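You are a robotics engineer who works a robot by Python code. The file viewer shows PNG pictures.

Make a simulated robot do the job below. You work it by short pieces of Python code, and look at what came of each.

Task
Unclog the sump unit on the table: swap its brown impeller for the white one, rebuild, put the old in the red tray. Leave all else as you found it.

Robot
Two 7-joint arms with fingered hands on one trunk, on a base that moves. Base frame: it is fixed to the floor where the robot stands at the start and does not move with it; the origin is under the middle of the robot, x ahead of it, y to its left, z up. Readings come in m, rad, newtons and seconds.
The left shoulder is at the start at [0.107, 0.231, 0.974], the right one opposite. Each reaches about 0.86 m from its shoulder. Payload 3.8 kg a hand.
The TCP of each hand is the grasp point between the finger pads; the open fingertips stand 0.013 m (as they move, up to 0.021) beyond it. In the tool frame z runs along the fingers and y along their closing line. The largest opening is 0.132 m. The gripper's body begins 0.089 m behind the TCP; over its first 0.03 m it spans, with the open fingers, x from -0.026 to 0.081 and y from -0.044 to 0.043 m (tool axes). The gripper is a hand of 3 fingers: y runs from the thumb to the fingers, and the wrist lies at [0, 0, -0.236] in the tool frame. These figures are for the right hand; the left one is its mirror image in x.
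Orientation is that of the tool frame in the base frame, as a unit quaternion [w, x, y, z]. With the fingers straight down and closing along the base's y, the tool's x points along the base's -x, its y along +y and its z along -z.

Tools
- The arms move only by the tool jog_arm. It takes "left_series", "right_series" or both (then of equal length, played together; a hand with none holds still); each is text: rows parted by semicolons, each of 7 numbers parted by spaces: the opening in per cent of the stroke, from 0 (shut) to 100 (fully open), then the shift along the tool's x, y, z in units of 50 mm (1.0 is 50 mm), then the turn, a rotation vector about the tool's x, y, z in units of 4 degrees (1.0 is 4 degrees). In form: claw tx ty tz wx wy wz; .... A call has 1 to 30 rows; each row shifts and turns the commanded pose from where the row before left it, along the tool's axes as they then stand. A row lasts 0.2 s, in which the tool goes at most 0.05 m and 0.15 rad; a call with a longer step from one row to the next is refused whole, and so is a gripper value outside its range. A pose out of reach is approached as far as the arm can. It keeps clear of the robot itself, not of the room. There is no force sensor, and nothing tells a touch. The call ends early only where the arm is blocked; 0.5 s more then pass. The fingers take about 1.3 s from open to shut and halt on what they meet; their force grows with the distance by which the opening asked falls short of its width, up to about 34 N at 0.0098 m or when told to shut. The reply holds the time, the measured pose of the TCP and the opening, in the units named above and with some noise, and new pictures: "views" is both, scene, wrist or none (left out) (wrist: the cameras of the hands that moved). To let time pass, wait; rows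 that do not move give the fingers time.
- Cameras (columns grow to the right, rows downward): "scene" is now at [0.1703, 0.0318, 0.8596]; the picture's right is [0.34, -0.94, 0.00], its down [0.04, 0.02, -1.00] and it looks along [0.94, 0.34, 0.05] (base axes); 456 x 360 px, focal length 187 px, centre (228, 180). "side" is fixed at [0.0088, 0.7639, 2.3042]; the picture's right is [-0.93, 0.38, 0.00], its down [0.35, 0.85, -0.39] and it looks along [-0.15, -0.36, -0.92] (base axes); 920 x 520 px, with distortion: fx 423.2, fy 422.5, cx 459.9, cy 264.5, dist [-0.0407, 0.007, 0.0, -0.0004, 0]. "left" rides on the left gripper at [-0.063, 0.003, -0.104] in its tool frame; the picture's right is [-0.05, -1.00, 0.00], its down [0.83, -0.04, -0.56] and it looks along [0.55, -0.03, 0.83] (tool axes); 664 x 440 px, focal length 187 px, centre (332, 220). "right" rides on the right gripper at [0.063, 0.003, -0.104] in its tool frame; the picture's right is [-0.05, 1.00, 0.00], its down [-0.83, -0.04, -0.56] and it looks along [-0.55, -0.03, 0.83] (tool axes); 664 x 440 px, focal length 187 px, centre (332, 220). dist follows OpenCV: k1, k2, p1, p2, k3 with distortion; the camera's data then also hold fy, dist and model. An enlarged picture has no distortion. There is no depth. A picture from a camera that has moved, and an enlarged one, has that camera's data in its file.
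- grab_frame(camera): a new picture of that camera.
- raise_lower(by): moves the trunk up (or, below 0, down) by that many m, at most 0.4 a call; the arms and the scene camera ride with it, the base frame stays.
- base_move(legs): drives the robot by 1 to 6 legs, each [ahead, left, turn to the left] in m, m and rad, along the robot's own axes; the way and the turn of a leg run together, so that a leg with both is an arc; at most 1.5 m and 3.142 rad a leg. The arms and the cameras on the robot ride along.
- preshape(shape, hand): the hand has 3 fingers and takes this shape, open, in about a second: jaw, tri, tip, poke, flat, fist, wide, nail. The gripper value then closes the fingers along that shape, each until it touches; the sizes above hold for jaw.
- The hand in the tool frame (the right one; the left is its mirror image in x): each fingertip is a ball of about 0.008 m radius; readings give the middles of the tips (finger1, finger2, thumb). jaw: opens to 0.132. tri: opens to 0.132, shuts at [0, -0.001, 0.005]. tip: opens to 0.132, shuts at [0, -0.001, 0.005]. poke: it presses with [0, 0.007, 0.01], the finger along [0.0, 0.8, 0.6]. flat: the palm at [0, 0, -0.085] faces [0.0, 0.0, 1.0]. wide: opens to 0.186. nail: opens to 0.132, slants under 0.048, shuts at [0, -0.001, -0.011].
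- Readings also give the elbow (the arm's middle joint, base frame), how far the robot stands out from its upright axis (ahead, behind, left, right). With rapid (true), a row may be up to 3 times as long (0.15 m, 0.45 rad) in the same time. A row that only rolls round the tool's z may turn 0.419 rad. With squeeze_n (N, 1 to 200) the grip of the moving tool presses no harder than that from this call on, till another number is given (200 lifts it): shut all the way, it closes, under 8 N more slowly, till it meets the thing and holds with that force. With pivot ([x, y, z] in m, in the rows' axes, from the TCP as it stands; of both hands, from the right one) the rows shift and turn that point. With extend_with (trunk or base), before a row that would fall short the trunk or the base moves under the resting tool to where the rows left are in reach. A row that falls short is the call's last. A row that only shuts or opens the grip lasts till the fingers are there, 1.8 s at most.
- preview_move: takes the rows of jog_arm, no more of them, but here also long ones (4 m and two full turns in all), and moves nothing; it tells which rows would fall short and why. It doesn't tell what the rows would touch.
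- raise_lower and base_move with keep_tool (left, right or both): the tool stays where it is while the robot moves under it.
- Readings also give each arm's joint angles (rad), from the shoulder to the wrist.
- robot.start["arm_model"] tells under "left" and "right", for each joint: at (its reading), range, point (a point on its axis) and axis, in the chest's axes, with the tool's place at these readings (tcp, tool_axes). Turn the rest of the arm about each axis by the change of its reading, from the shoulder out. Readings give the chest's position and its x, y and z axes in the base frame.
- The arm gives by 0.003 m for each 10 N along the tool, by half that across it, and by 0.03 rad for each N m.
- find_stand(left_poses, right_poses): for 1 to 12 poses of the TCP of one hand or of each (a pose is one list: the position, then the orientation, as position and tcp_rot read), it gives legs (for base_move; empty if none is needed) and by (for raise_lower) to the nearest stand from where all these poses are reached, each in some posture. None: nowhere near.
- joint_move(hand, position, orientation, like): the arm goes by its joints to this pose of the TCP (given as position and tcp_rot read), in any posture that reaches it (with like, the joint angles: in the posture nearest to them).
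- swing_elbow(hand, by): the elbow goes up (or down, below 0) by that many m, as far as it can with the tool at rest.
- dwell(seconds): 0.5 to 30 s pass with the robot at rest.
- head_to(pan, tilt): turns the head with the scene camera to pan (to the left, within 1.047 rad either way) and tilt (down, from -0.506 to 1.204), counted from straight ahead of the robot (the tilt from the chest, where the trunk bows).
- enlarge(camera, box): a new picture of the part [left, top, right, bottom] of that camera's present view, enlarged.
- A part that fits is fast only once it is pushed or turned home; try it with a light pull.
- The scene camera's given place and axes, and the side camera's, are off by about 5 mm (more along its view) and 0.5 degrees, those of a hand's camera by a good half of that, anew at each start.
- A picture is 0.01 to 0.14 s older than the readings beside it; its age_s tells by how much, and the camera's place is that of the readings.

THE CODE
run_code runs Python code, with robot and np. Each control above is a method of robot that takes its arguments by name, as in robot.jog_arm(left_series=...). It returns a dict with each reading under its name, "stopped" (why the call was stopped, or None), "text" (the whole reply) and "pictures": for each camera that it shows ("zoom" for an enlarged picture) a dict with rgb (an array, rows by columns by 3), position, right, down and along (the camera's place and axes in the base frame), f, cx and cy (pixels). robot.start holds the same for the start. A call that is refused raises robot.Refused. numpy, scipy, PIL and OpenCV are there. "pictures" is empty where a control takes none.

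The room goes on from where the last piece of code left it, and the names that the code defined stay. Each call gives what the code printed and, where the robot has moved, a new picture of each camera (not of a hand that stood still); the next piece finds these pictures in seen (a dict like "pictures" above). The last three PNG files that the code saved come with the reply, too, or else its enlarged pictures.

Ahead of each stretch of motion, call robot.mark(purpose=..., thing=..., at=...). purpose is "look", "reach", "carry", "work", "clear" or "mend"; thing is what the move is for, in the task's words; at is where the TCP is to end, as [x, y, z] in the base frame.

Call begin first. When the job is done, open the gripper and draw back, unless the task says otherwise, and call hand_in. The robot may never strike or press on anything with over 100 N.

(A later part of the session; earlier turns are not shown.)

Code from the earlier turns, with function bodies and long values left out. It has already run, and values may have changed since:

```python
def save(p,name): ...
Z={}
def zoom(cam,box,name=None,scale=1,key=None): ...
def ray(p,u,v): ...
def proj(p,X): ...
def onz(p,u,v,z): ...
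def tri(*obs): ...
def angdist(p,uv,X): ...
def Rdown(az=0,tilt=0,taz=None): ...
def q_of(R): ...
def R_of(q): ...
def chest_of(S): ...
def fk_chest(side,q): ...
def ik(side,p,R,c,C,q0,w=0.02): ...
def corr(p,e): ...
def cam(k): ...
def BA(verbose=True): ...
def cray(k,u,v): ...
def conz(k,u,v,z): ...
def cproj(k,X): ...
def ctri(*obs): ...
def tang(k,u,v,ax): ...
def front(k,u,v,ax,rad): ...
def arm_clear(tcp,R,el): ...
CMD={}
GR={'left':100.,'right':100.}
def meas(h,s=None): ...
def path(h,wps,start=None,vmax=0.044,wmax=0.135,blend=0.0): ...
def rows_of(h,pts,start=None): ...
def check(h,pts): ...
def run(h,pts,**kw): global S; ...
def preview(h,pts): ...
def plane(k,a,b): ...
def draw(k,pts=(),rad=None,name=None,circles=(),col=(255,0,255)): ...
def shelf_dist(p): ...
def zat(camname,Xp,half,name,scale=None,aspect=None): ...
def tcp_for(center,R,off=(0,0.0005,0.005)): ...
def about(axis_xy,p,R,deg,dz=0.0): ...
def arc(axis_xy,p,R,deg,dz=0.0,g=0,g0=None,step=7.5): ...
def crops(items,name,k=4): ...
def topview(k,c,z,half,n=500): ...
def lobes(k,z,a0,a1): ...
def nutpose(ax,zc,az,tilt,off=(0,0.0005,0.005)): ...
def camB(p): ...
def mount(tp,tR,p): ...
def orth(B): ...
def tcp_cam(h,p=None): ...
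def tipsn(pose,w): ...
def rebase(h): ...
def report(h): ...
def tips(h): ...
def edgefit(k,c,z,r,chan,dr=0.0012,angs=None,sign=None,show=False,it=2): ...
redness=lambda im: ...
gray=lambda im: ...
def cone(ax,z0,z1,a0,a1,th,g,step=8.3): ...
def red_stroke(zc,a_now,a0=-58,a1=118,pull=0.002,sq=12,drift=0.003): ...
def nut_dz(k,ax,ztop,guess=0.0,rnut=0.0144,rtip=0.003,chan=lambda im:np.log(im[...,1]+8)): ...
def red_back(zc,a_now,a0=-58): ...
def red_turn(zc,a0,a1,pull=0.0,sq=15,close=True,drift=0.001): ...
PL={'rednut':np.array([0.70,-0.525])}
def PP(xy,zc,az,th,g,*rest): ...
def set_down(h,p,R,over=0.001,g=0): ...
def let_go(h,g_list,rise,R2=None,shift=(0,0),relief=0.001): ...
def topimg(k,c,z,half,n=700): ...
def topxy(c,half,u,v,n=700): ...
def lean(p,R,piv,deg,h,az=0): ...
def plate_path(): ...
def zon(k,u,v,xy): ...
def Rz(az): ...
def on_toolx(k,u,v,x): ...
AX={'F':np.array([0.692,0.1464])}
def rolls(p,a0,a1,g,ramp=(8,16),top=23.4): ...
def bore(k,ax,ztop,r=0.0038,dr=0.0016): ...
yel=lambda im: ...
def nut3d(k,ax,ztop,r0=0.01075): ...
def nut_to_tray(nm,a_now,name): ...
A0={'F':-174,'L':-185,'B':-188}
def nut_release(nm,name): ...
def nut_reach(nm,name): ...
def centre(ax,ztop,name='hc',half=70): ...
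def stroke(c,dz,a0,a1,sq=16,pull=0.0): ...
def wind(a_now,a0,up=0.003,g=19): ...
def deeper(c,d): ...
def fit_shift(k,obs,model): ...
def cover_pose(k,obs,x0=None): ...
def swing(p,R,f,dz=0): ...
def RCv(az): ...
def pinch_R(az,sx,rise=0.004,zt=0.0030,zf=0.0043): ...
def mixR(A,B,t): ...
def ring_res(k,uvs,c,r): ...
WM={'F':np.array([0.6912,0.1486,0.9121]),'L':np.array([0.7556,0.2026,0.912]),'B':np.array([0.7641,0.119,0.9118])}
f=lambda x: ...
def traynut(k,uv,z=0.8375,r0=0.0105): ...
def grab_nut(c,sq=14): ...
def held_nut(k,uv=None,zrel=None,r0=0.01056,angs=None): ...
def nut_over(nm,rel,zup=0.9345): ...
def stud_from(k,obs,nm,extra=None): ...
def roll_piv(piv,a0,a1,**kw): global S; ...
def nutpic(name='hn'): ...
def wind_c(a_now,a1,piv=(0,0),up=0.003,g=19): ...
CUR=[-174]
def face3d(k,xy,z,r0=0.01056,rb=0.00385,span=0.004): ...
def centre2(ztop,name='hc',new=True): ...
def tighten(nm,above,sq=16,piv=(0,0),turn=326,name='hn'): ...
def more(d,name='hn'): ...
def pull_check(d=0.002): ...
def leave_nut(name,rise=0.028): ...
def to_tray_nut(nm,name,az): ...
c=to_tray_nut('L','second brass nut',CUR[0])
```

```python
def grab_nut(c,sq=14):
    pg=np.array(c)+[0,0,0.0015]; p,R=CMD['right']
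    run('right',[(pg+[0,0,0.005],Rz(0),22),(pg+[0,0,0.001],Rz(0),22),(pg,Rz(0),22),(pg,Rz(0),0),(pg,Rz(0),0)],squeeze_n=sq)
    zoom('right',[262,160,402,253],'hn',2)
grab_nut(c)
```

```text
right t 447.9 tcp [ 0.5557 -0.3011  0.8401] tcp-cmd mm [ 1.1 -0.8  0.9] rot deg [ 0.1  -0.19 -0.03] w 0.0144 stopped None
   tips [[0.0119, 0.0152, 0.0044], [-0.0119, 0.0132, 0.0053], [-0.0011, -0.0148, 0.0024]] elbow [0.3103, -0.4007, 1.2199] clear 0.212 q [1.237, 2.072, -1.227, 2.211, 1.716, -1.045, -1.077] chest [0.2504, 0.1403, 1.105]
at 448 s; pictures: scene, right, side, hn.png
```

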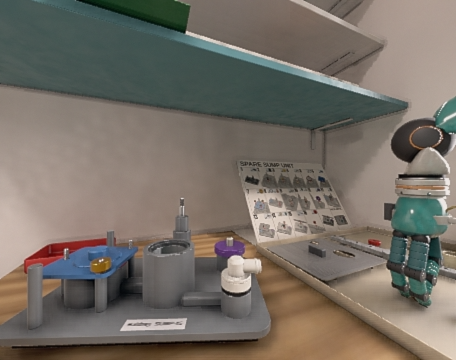

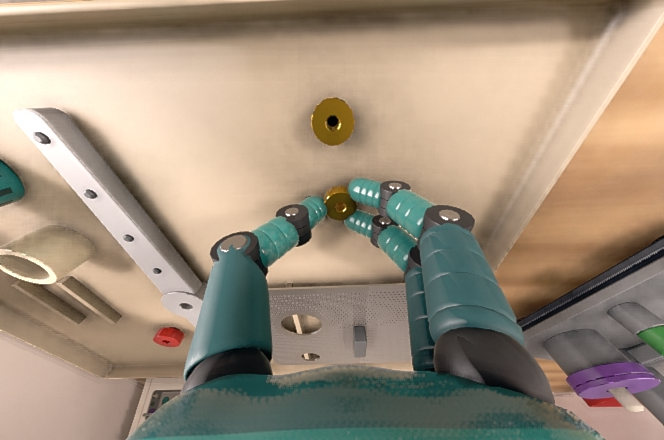

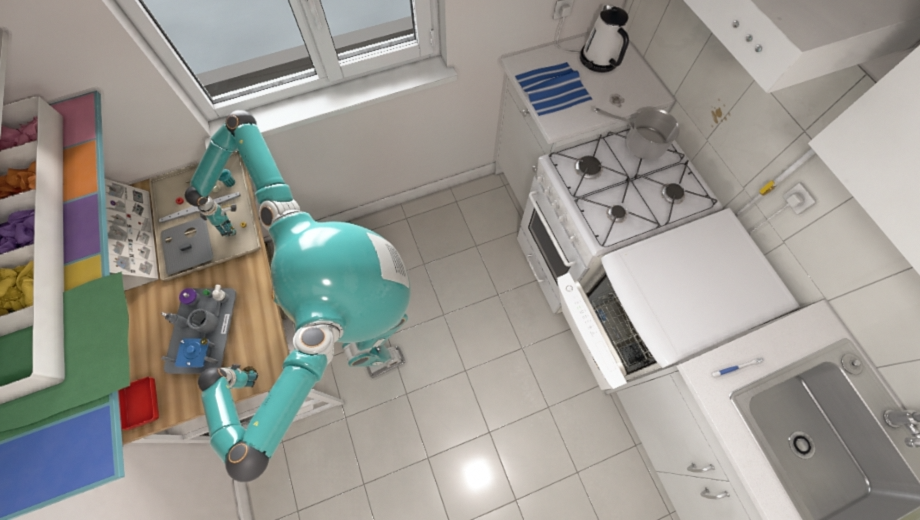

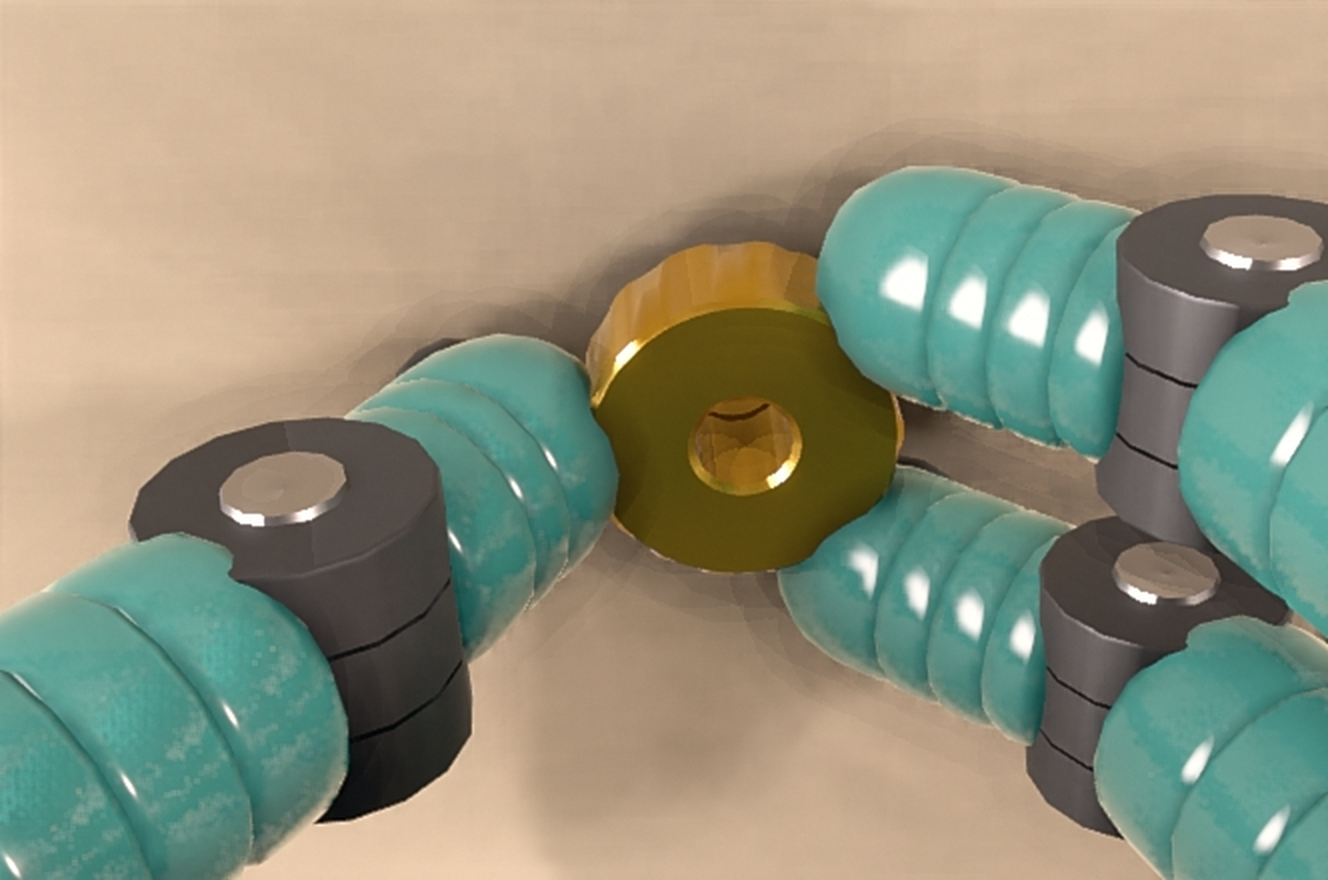

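```python
def nut_in_hand(k='hn',zr=0.002):
    p,R=tcp_cam('right',Z[k]); c,X,sc=face3d(k,p[:2]+(R@[0.001,0.0015,0])[:2],p[2]-zr)
    a,b=R.T@(c-p),R.T@(X-p); print('in hand, given z',np.round(a*1000,2),'by size',np.round(b*1000,2),'score %.0f'%sc,np.round(cproj(k,c))); return a,b,sc
a,b,sc=nut_in_hand()
robot.mark(purpose="carry",thing="second brass nut",at=[0.7552,0.2008,0.915])
p,R=CMD['right']; run('right',path('right',[(p+[0,0,0.004],R,0,0.004),(p+[0,0,0.024],R,0,0.01)]))
zoom('right',[262,160,402,253],'hn',2); a2,b2,sc2=nut_in_hand()
assert np.linalg.norm(a2-a)<0.001 and sc2>30
rel=a2
def nut_over(nm,rel,zup=0.9335):
    a=AX[nm]; a1=A0[nm]+326; p,R=CMD['right']
    q=np.r_[a,0]-Rz(a1)@np.r_[rel[:2],0]
    mid={'L':(q[0]-0.03,q[1]-0.04,0.955),'B':(q[0]-0.035,q[1]+0.002,0.953)}[nm]
    W=[((p[0]+0.02,-0.21,0.935),Rz(a1*0.2),0),((0.65,-0.02,0.966),Rz(a1*0.52),0),(mid,Rz(a1*0.9),0),((q[0],q[1],zup),Rz(a1),0,0.02)]
    if nm=='B': W.insert(2,((0.69,0.085,0.962),Rz(a1*0.76),0))
    pts=path('right',W); assert check('right',pts)>0.01
    run('right',pts); CUR[0]=a1
    zat('scene',np.r_[a,0.915],28,'sc'); nutpic()
nut_over('L',rel)
zoom('right',[182,20,482,219],'hw',2)
```

```text
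in hand, given z [0.68 2.84 2.  ] by size [0.86 2.84 1.69] score 24 [746. 449.]
right t 449.0 tcp [ 0.554  -0.3001  0.864 ] tcp-cmd mm [-0.6  0.2  0.8] rot deg [ 0.18 -0.24 -0.05] w 0.0138 stopped None
   tips [[0.0119, 0.0152, 0.0044], [-0.0119, 0.0119, 0.0048], [-0.0011, -0.0148, 0.0024]] elbow [0.3012, -0.3958, 1.2259] clear 0.197 q [1.265, 2.11, -1.187, 2.218, 1.777, -1.1, -1.105] chest [0.2505, 0.1403, 1.105]
in hand, given z [1.04 2.71 2.  ] by size [1.49 2.69 1.22] score 35 [744. 444.]
rows 20 shelf clearance 0.024 at row 16 ik err 0.0000 q [ 1.98  0.4  -1.12  1.17  1.51 -1.74 -2.84] elbow [ 0.619 -0.058  1.123]
right t 453.3 tcp [0.7566 0.2054 0.9324] tcp-cmd mm [ 0.5  1.9 -1.1] rot deg [-0.38 -0.4  -0.05] w 0.0133 stopped None
   tips [[0.0119, 0.0152, 0.0044], [-0.012, 0.0102, 0.0042], [0.0002, -0.0145, 0.0036]] elbow [0.6171, -0.06, 1.1268] clear 0.045 q [1.997, 0.407, -1.157, 1.173, 1.536, -1.714, -2.838] chest [0.2507, 0.1406, 1.1045]
at 453 s; pictures: scene, right, side, sc.png, hn.png, hw.png
```

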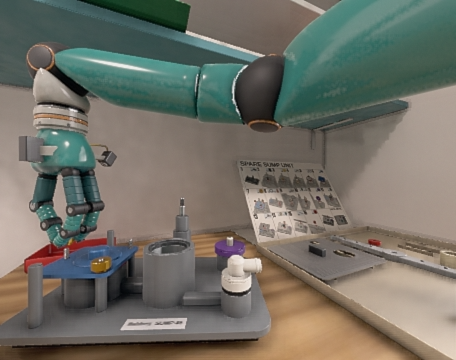

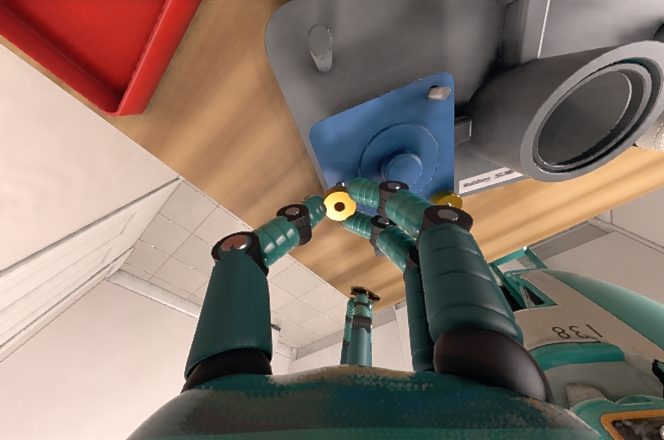

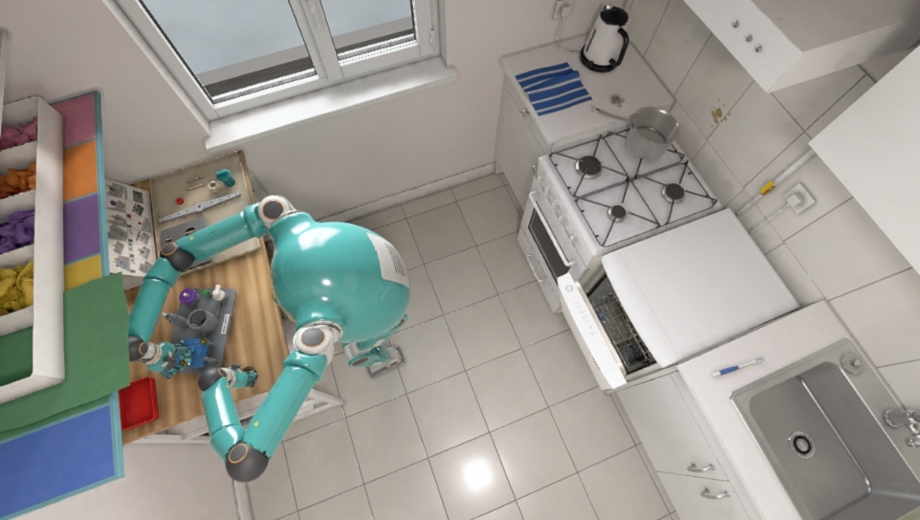

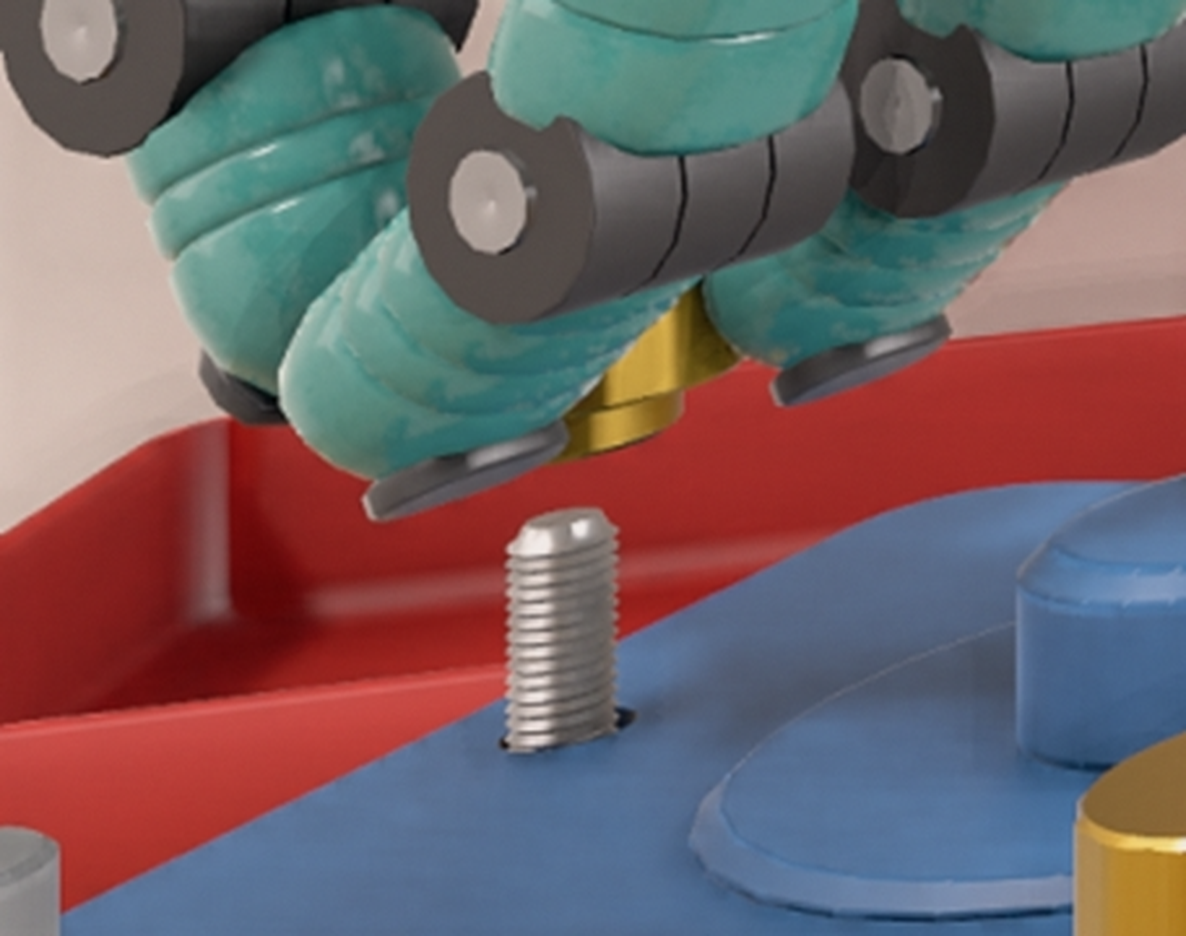

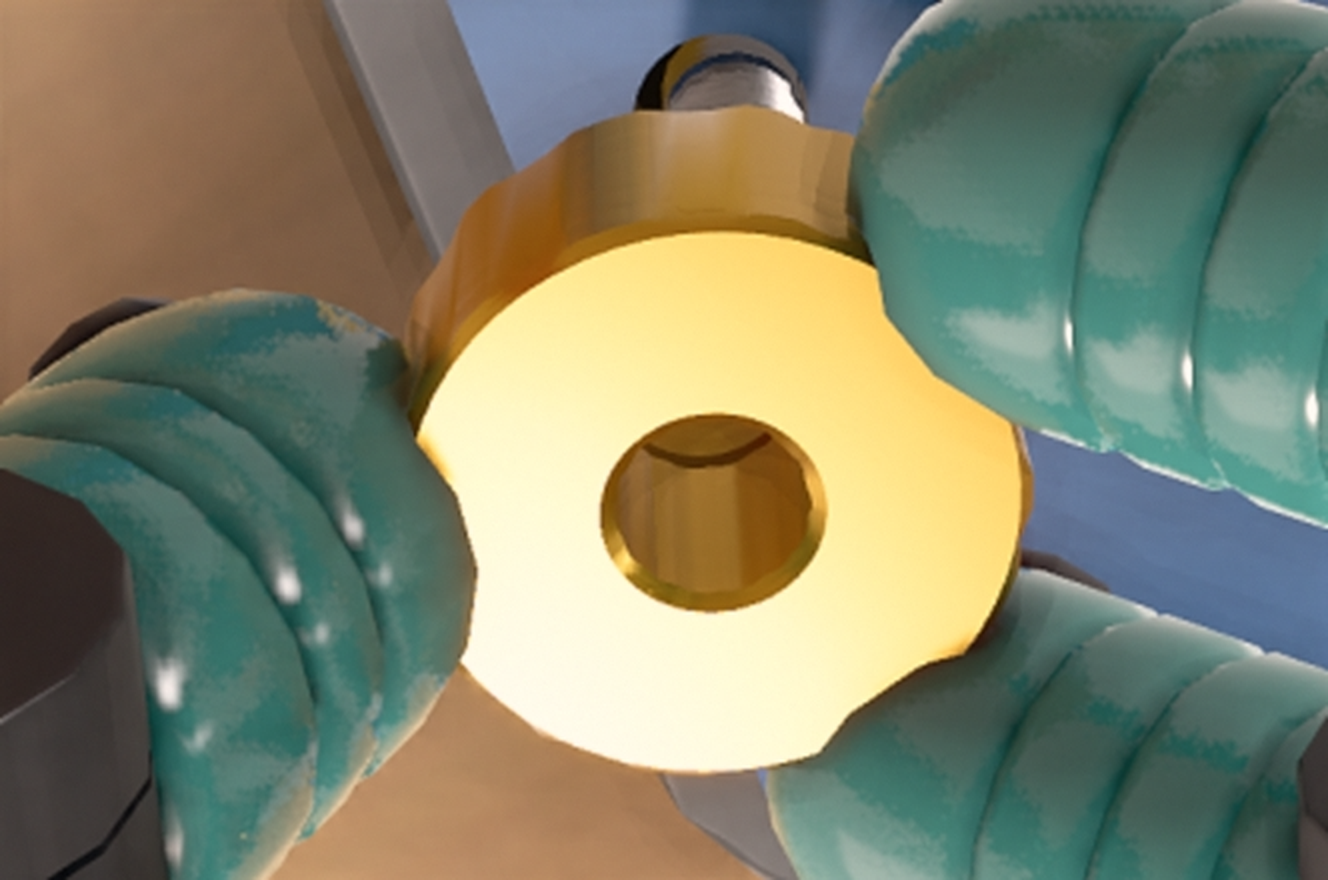

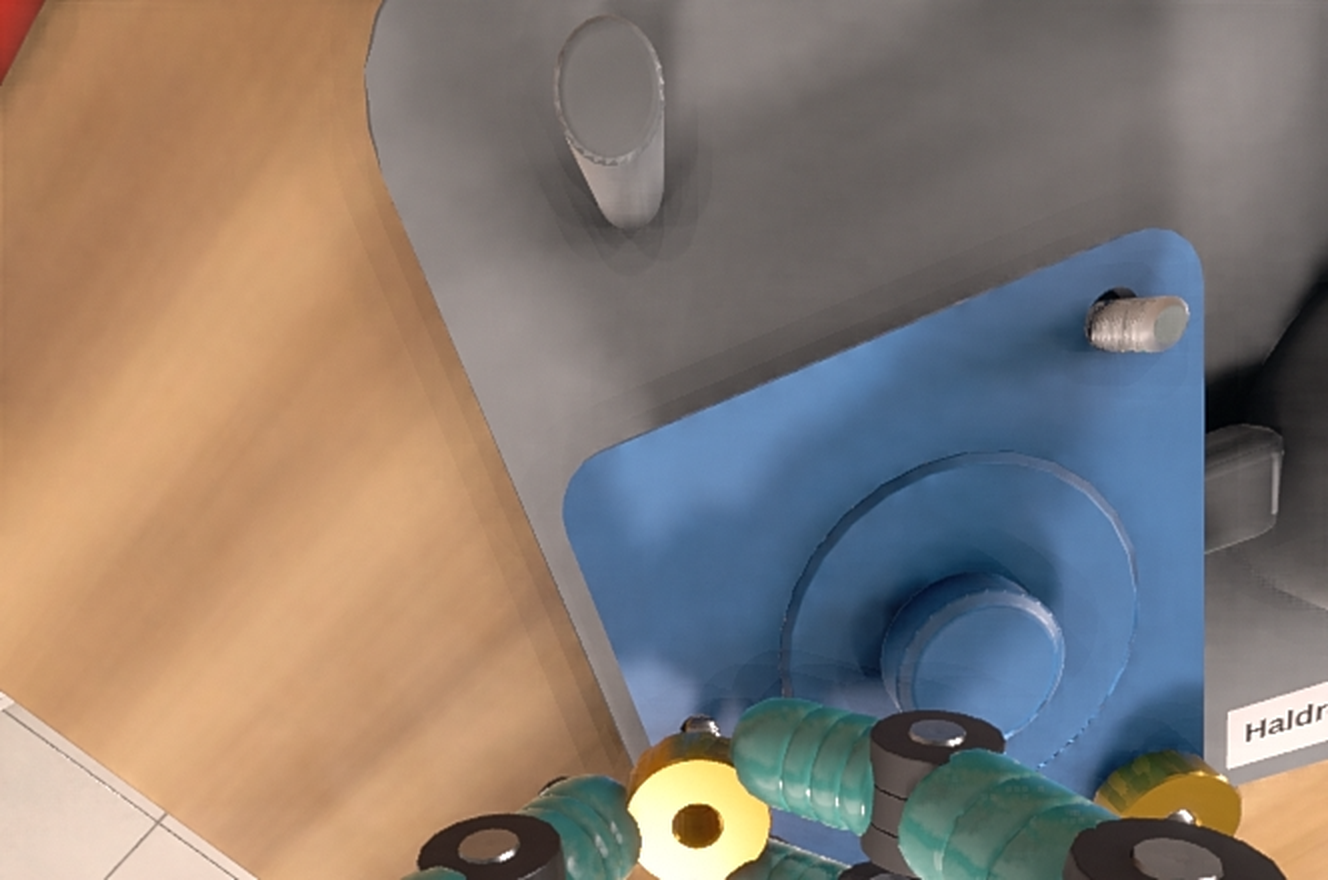

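```python
def foot(k,uv,zs):
    p,R=tcp_cam('right',Z[k]); e=conz(k,*uv,zs-0.0148); o=cam(k)['position']; d=e-o; d[2]=0; d/=np.linalg.norm(d)
    return R.T@(e+0.004*d+[0,0,0.0148]-p)
p,R=tcp_cam('right',Z['hn'])
a,b,sc=nut_in_hand(zr=0.0016)
sL=stud_from('hw',{'B':(1171,324),'F':(1181,822)},'L'); print('via studs',np.round(R.T@(sL-p)*1000,2))
for zs in (0.9117,0.9122,0.9127): print(zs,'foot',np.round(foot('hn',(737,56),zs)*1000,2))
print('scene: collar',zon('sc',682,410,WM['L'][:2]),'stud',zon('sc',564,520,WM['L'][:2]))
o=cam('sc')['position']; d=WM['L']-o; d[2]=0; d/=np.linalg.norm(d); rt=np.array([d[1],-d[0],0])
print('right dir',rt,'collar right edge rel stud',(zon('sc',682,410,WM['L'][:2]+0.0075*rt[:2])-zon('sc',564,520,WM['L'][:2]))@rt, 'knurl',(zon('sc',745,340,WM['L'][:2]+0.011*rt[:2])-zon('sc',564,520,WM['L'][:2]))@rt)
print(R)
```

```text
in hand, given z [1.3  2.17 1.61] by size [1.65 2.16 1.02] score 110 [713. 515.]
shift [-2.77 -2.8  -4.55  0.63] [ 0.1 -0.  -0.1  0.   0.2]
via studs [ 0.36  6.75 24.95]
0.9117 foot [-0.15  4.72 20.7 ]
0.9122 foot [ 0.06  4.71 20.2 ]
0.9127 foot [ 0.27  4.69 19.7 ]
scene: collar [0.7573 0.1966 0.9184] stud [0.7556 0.2027 0.9121]
right dir [ 0.2843 -0.9587  0.    ] collar right edge rel stud 0.006295316839716613 knurl 0.009733691021093177
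[[ 0.7766 -0.6299  0.0071]
 [-0.6299 -0.7766 -0.0066]
 [ 0.0097  0.0007 -1.    ]]
at 453 s; pictures: none, as the robot has not moved
```

```python
def nudge(dtool,dz,steps):
    p,R=CMD['right']; dd=R@np.r_[np.array(dtool)*1e-3,0]; dd[2]=0
    run('right',[(p+dd+[0,0,-dz*1e-3*f],R,GR['right']) for f in steps])
nudge((-0.9,2.2),3.8,(0.4,1)); nutpic(); zat('scene',np.r_[AX['L'],0.915],28,'sc')
```

```text
right t 454.3 tcp [0.7543 0.2024 0.929 ] tcp-cmd mm [ 0.2 -0.  -0.7] rot deg [-0.36 -0.58 -0.2 ] w 0.0133 stopped None
   tips [[0.0119, 0.0152, 0.0044], [-0.012, 0.0102, 0.0042], [0.0002, -0.0145, 0.0036]] elbow [0.6218, -0.0613, 1.1307] clear 0.048 q [1.995, 0.421, -1.178, 1.201, 1.546, -1.695, -2.82] chest [0.2505, 0.1403, 1.1051]
at 454 s; pictures: scene, right, side, hn.png, sc.png
```

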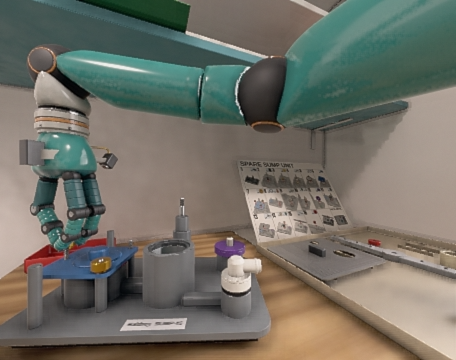

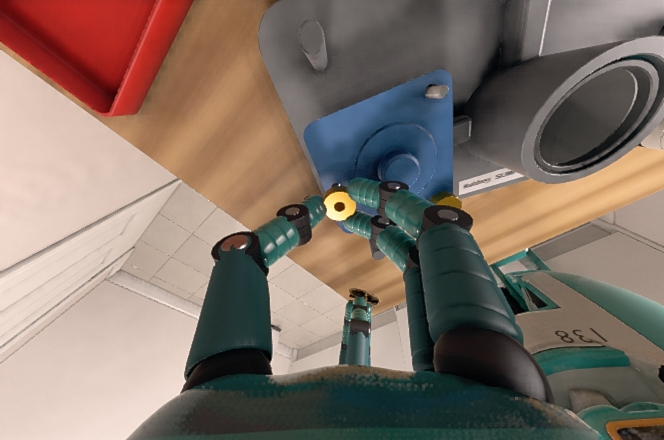

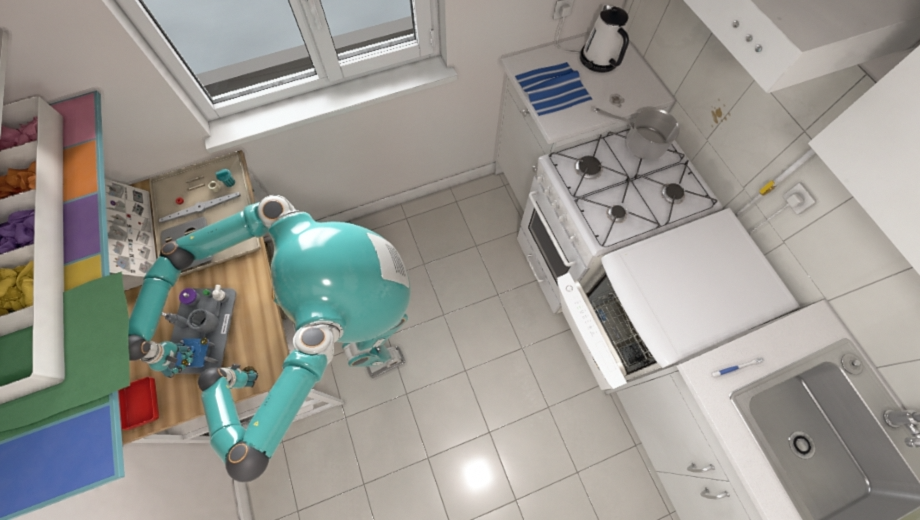

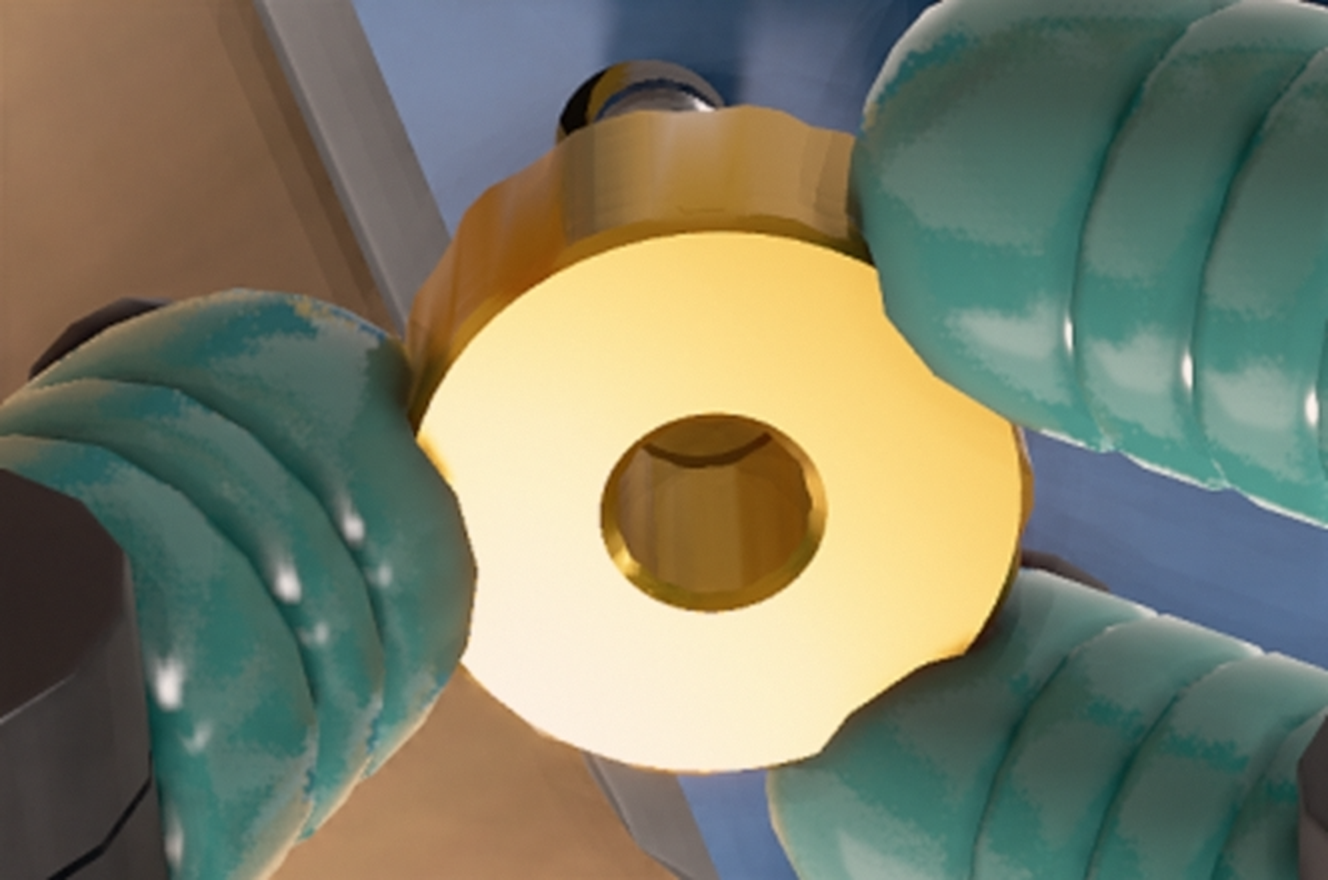

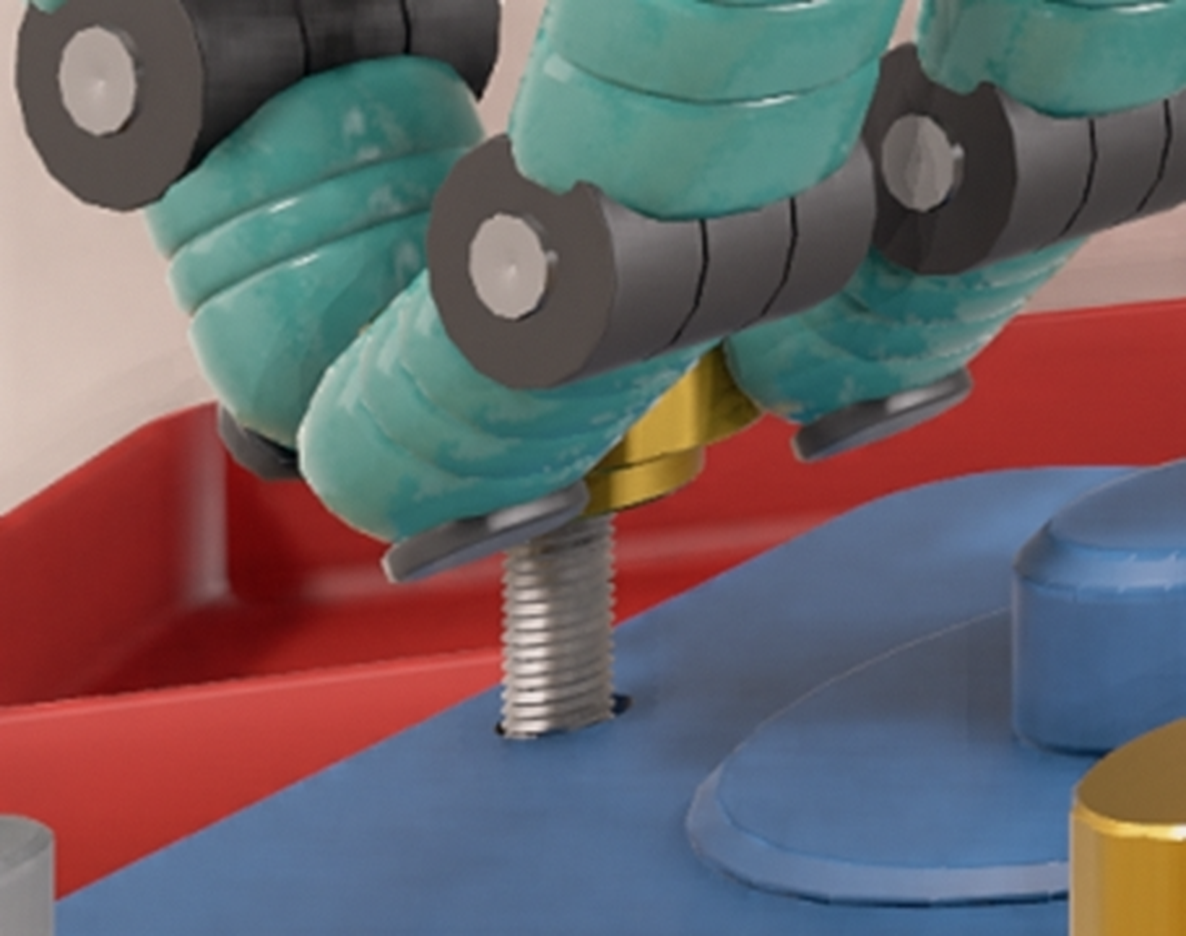

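```python
p,R=tcp_cam('right',Z['hn'])
for h in (0.016,0.0165,0.017): print(h,'foot',np.round(foot('hn',(660,82),p[2]-h)*1000,2))
s_=zon('sc',559,600,WM['L'][:2]); print('collar right edge rel stud',(zon('sc',703,462,WM['L'][:2]+0.0075*rt[:2])-s_)@rt, zon('sc',703,468,WM['L'][:2]+0.0075*rt[:2]),zon('sc',562,720,WM['L'][:2]))
```

```text
0.016 foot [ 0.88  1.14 16.01]
0.0165 foot [ 0.67  1.15 16.51]
0.017 foot [ 0.45  1.15 17.  ]
collar right edge rel stud 0.007698489898785808 [0.7577 0.1954 0.9132] [0.7556 0.2026 0.8975]
at 454 s; pictures: none, as the robot has not moved
```

```python
nudge((-0.25,-0.7),6.0,(0.0,0.2,0.55,1)); nutpic(); zat('scene',np.r_[AX['L'],0.915],28,'sc')
```

```text
right t 455.4 tcp [0.7546 0.2036 0.9234] tcp-cmd mm [ 0.3  0.5 -0.3] rot deg [-0.15 -0.21 -0.23] w 0.0133 stopped None
   tips [[0.0119, 0.0152, 0.0044], [-0.0118, 0.0116, 0.0056], [0.0002, -0.0145, 0.0036]] elbow [0.6216, -0.0616, 1.1232] clear 0.054 q [1.984, 0.415, -1.18, 1.19, 1.545, -1.688, -2.827] chest [0.2505, 0.1403, 1.1051]
at 455 s; pictures: scene, right, side, hn.png, sc.png
```

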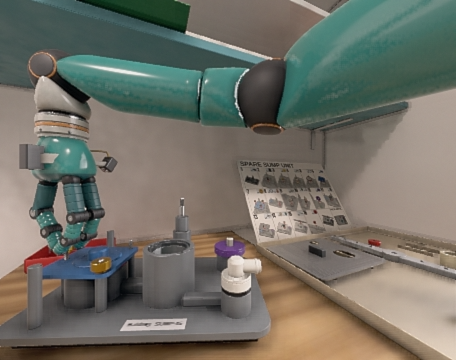

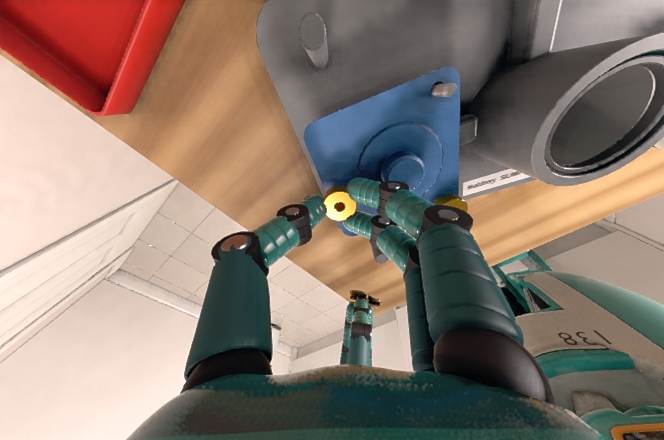

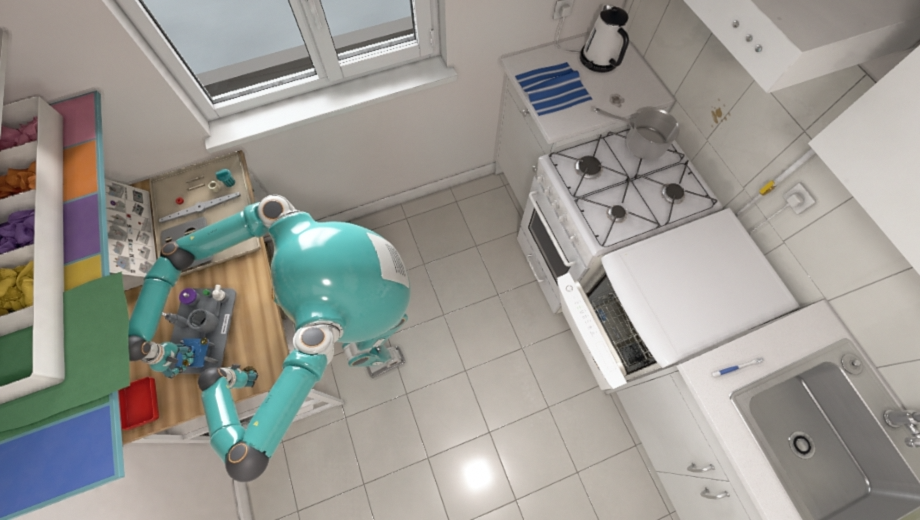

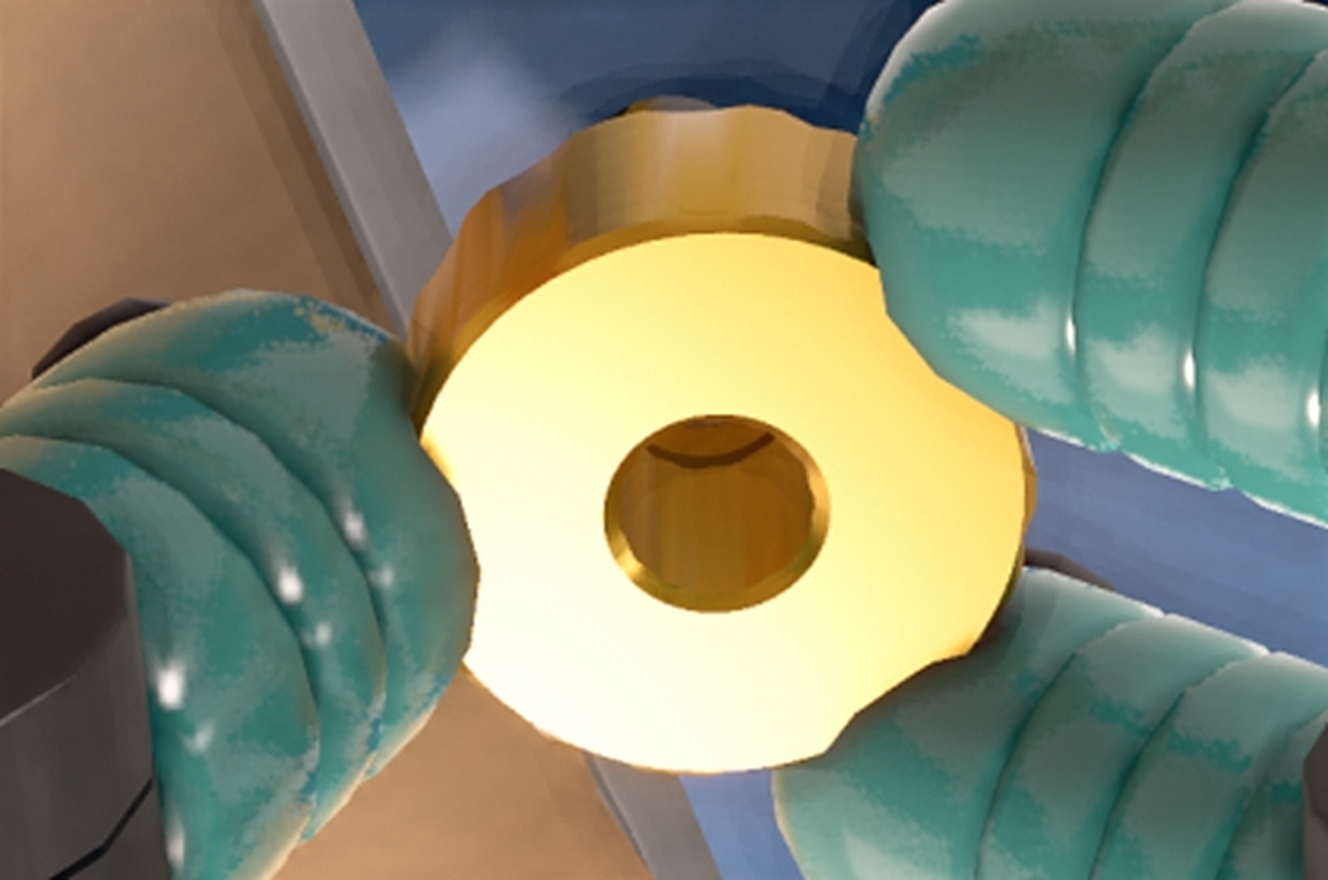

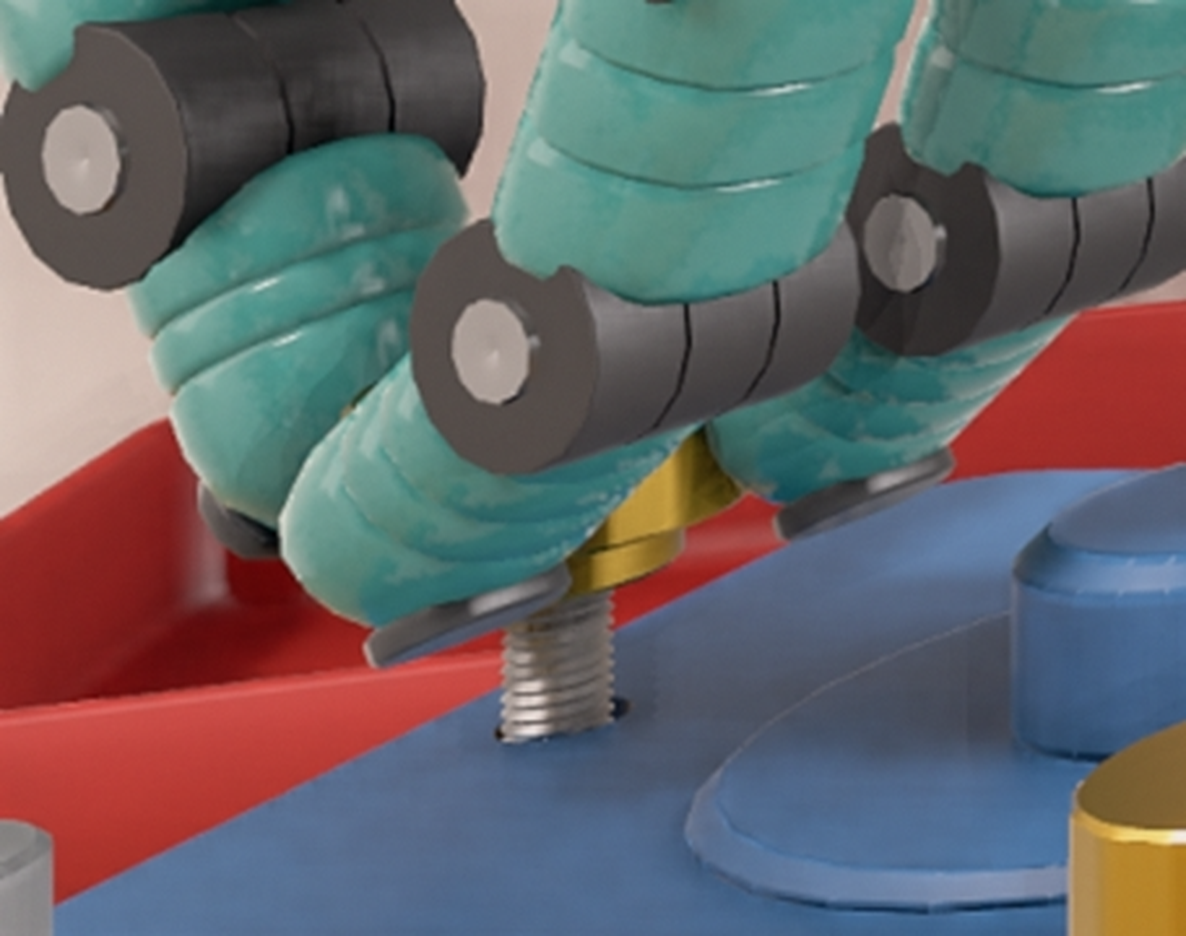

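```python
nudge((0.1,0.1),8.0,(0.3,0.6,0.85,1)); nutpic(); zat('scene',np.r_[AX['L'],0.912],28,'sc')
```

```text
right t 456.4 tcp [0.7548 0.2035 0.9149] tcp-cmd mm [ 0.5  0.6 -0.8] rot deg [-0.08 -0.25 -0.13] w 0.0135 stopped None
   tips [[0.0124, 0.0141, 0.0039], [-0.012, 0.012, 0.0043], [0.0002, -0.0145, 0.0036]] elbow [0.6195, -0.0608, 1.1178] clear 0.062 q [1.972, 0.414, -1.183, 1.194, 1.536, -1.677, -2.827] chest [0.2506, 0.1406, 1.1051]
at 456 s; pictures: scene, right, side, hn.png, sc.png
```

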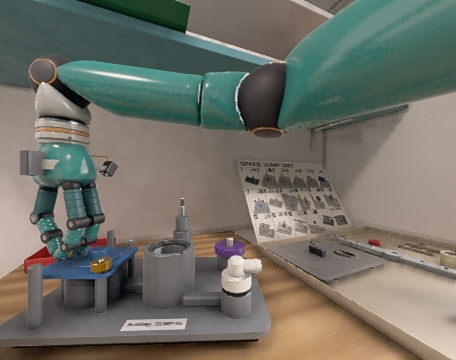

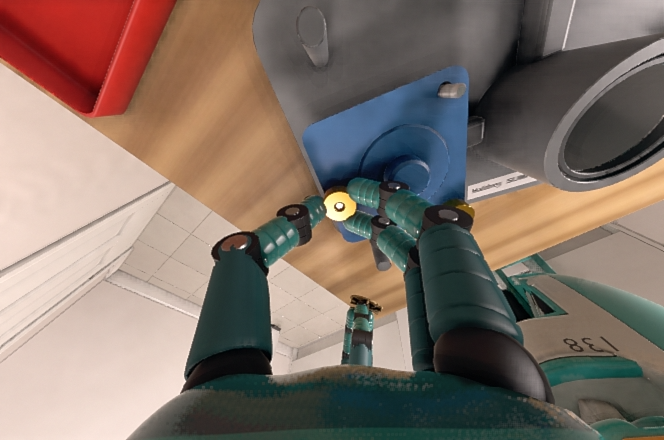

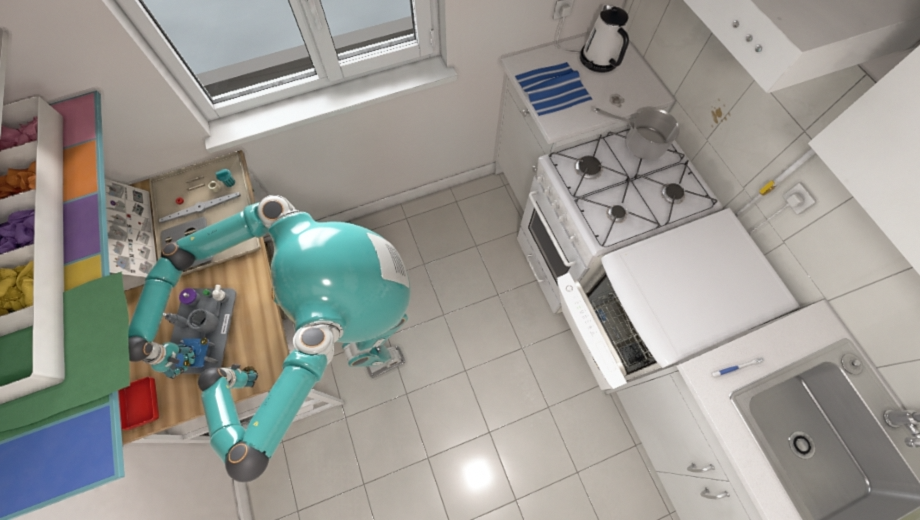

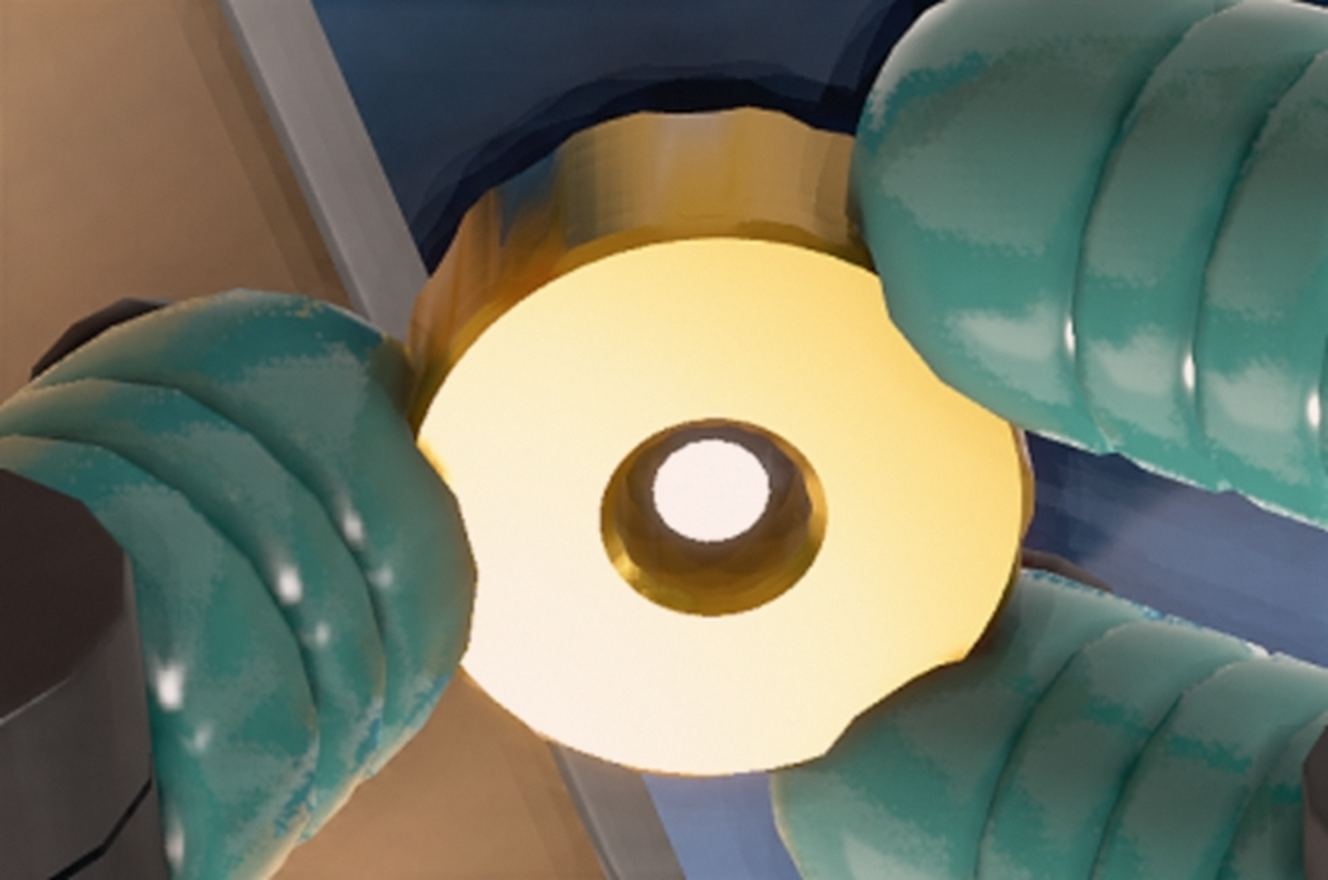

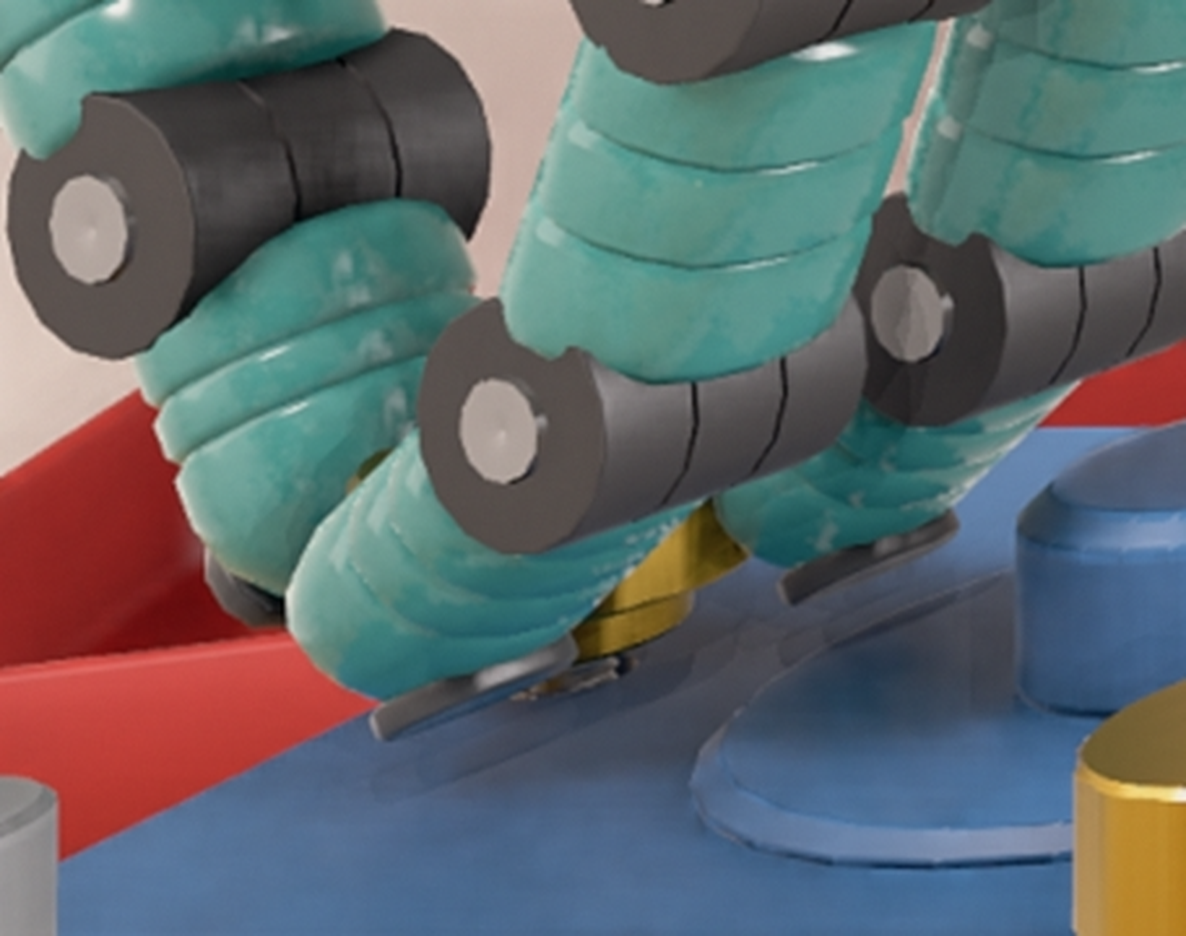

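```python
robot.mark(purpose="work",thing="second brass nut",at=[0.7552,0.2008,0.9148])
roll_piv((0.0012,0.0021),141,-185); CUR[0]=-185; nutpic()
```

```text
right t 459.9 tcp [0.7532 0.2045 0.9162] tcp-cmd mm [0.3 1.7 0.5] rot deg [-0.13 -0.31 -0.32] w 0.0137 stopped None
   tips [[0.0124, 0.0152, 0.004], [-0.012, 0.012, 0.0043], [-0.0001, -0.0141, 0.0042]] elbow [0.6224, -0.0577, 1.1022] clear 0.061 q [1.915, 0.391, -1.084, 1.204, 1.443, -1.744, 2.866] chest [0.2503, 0.1399, 1.1046]
at 460 s; pictures: scene, right, side, hn.png
```

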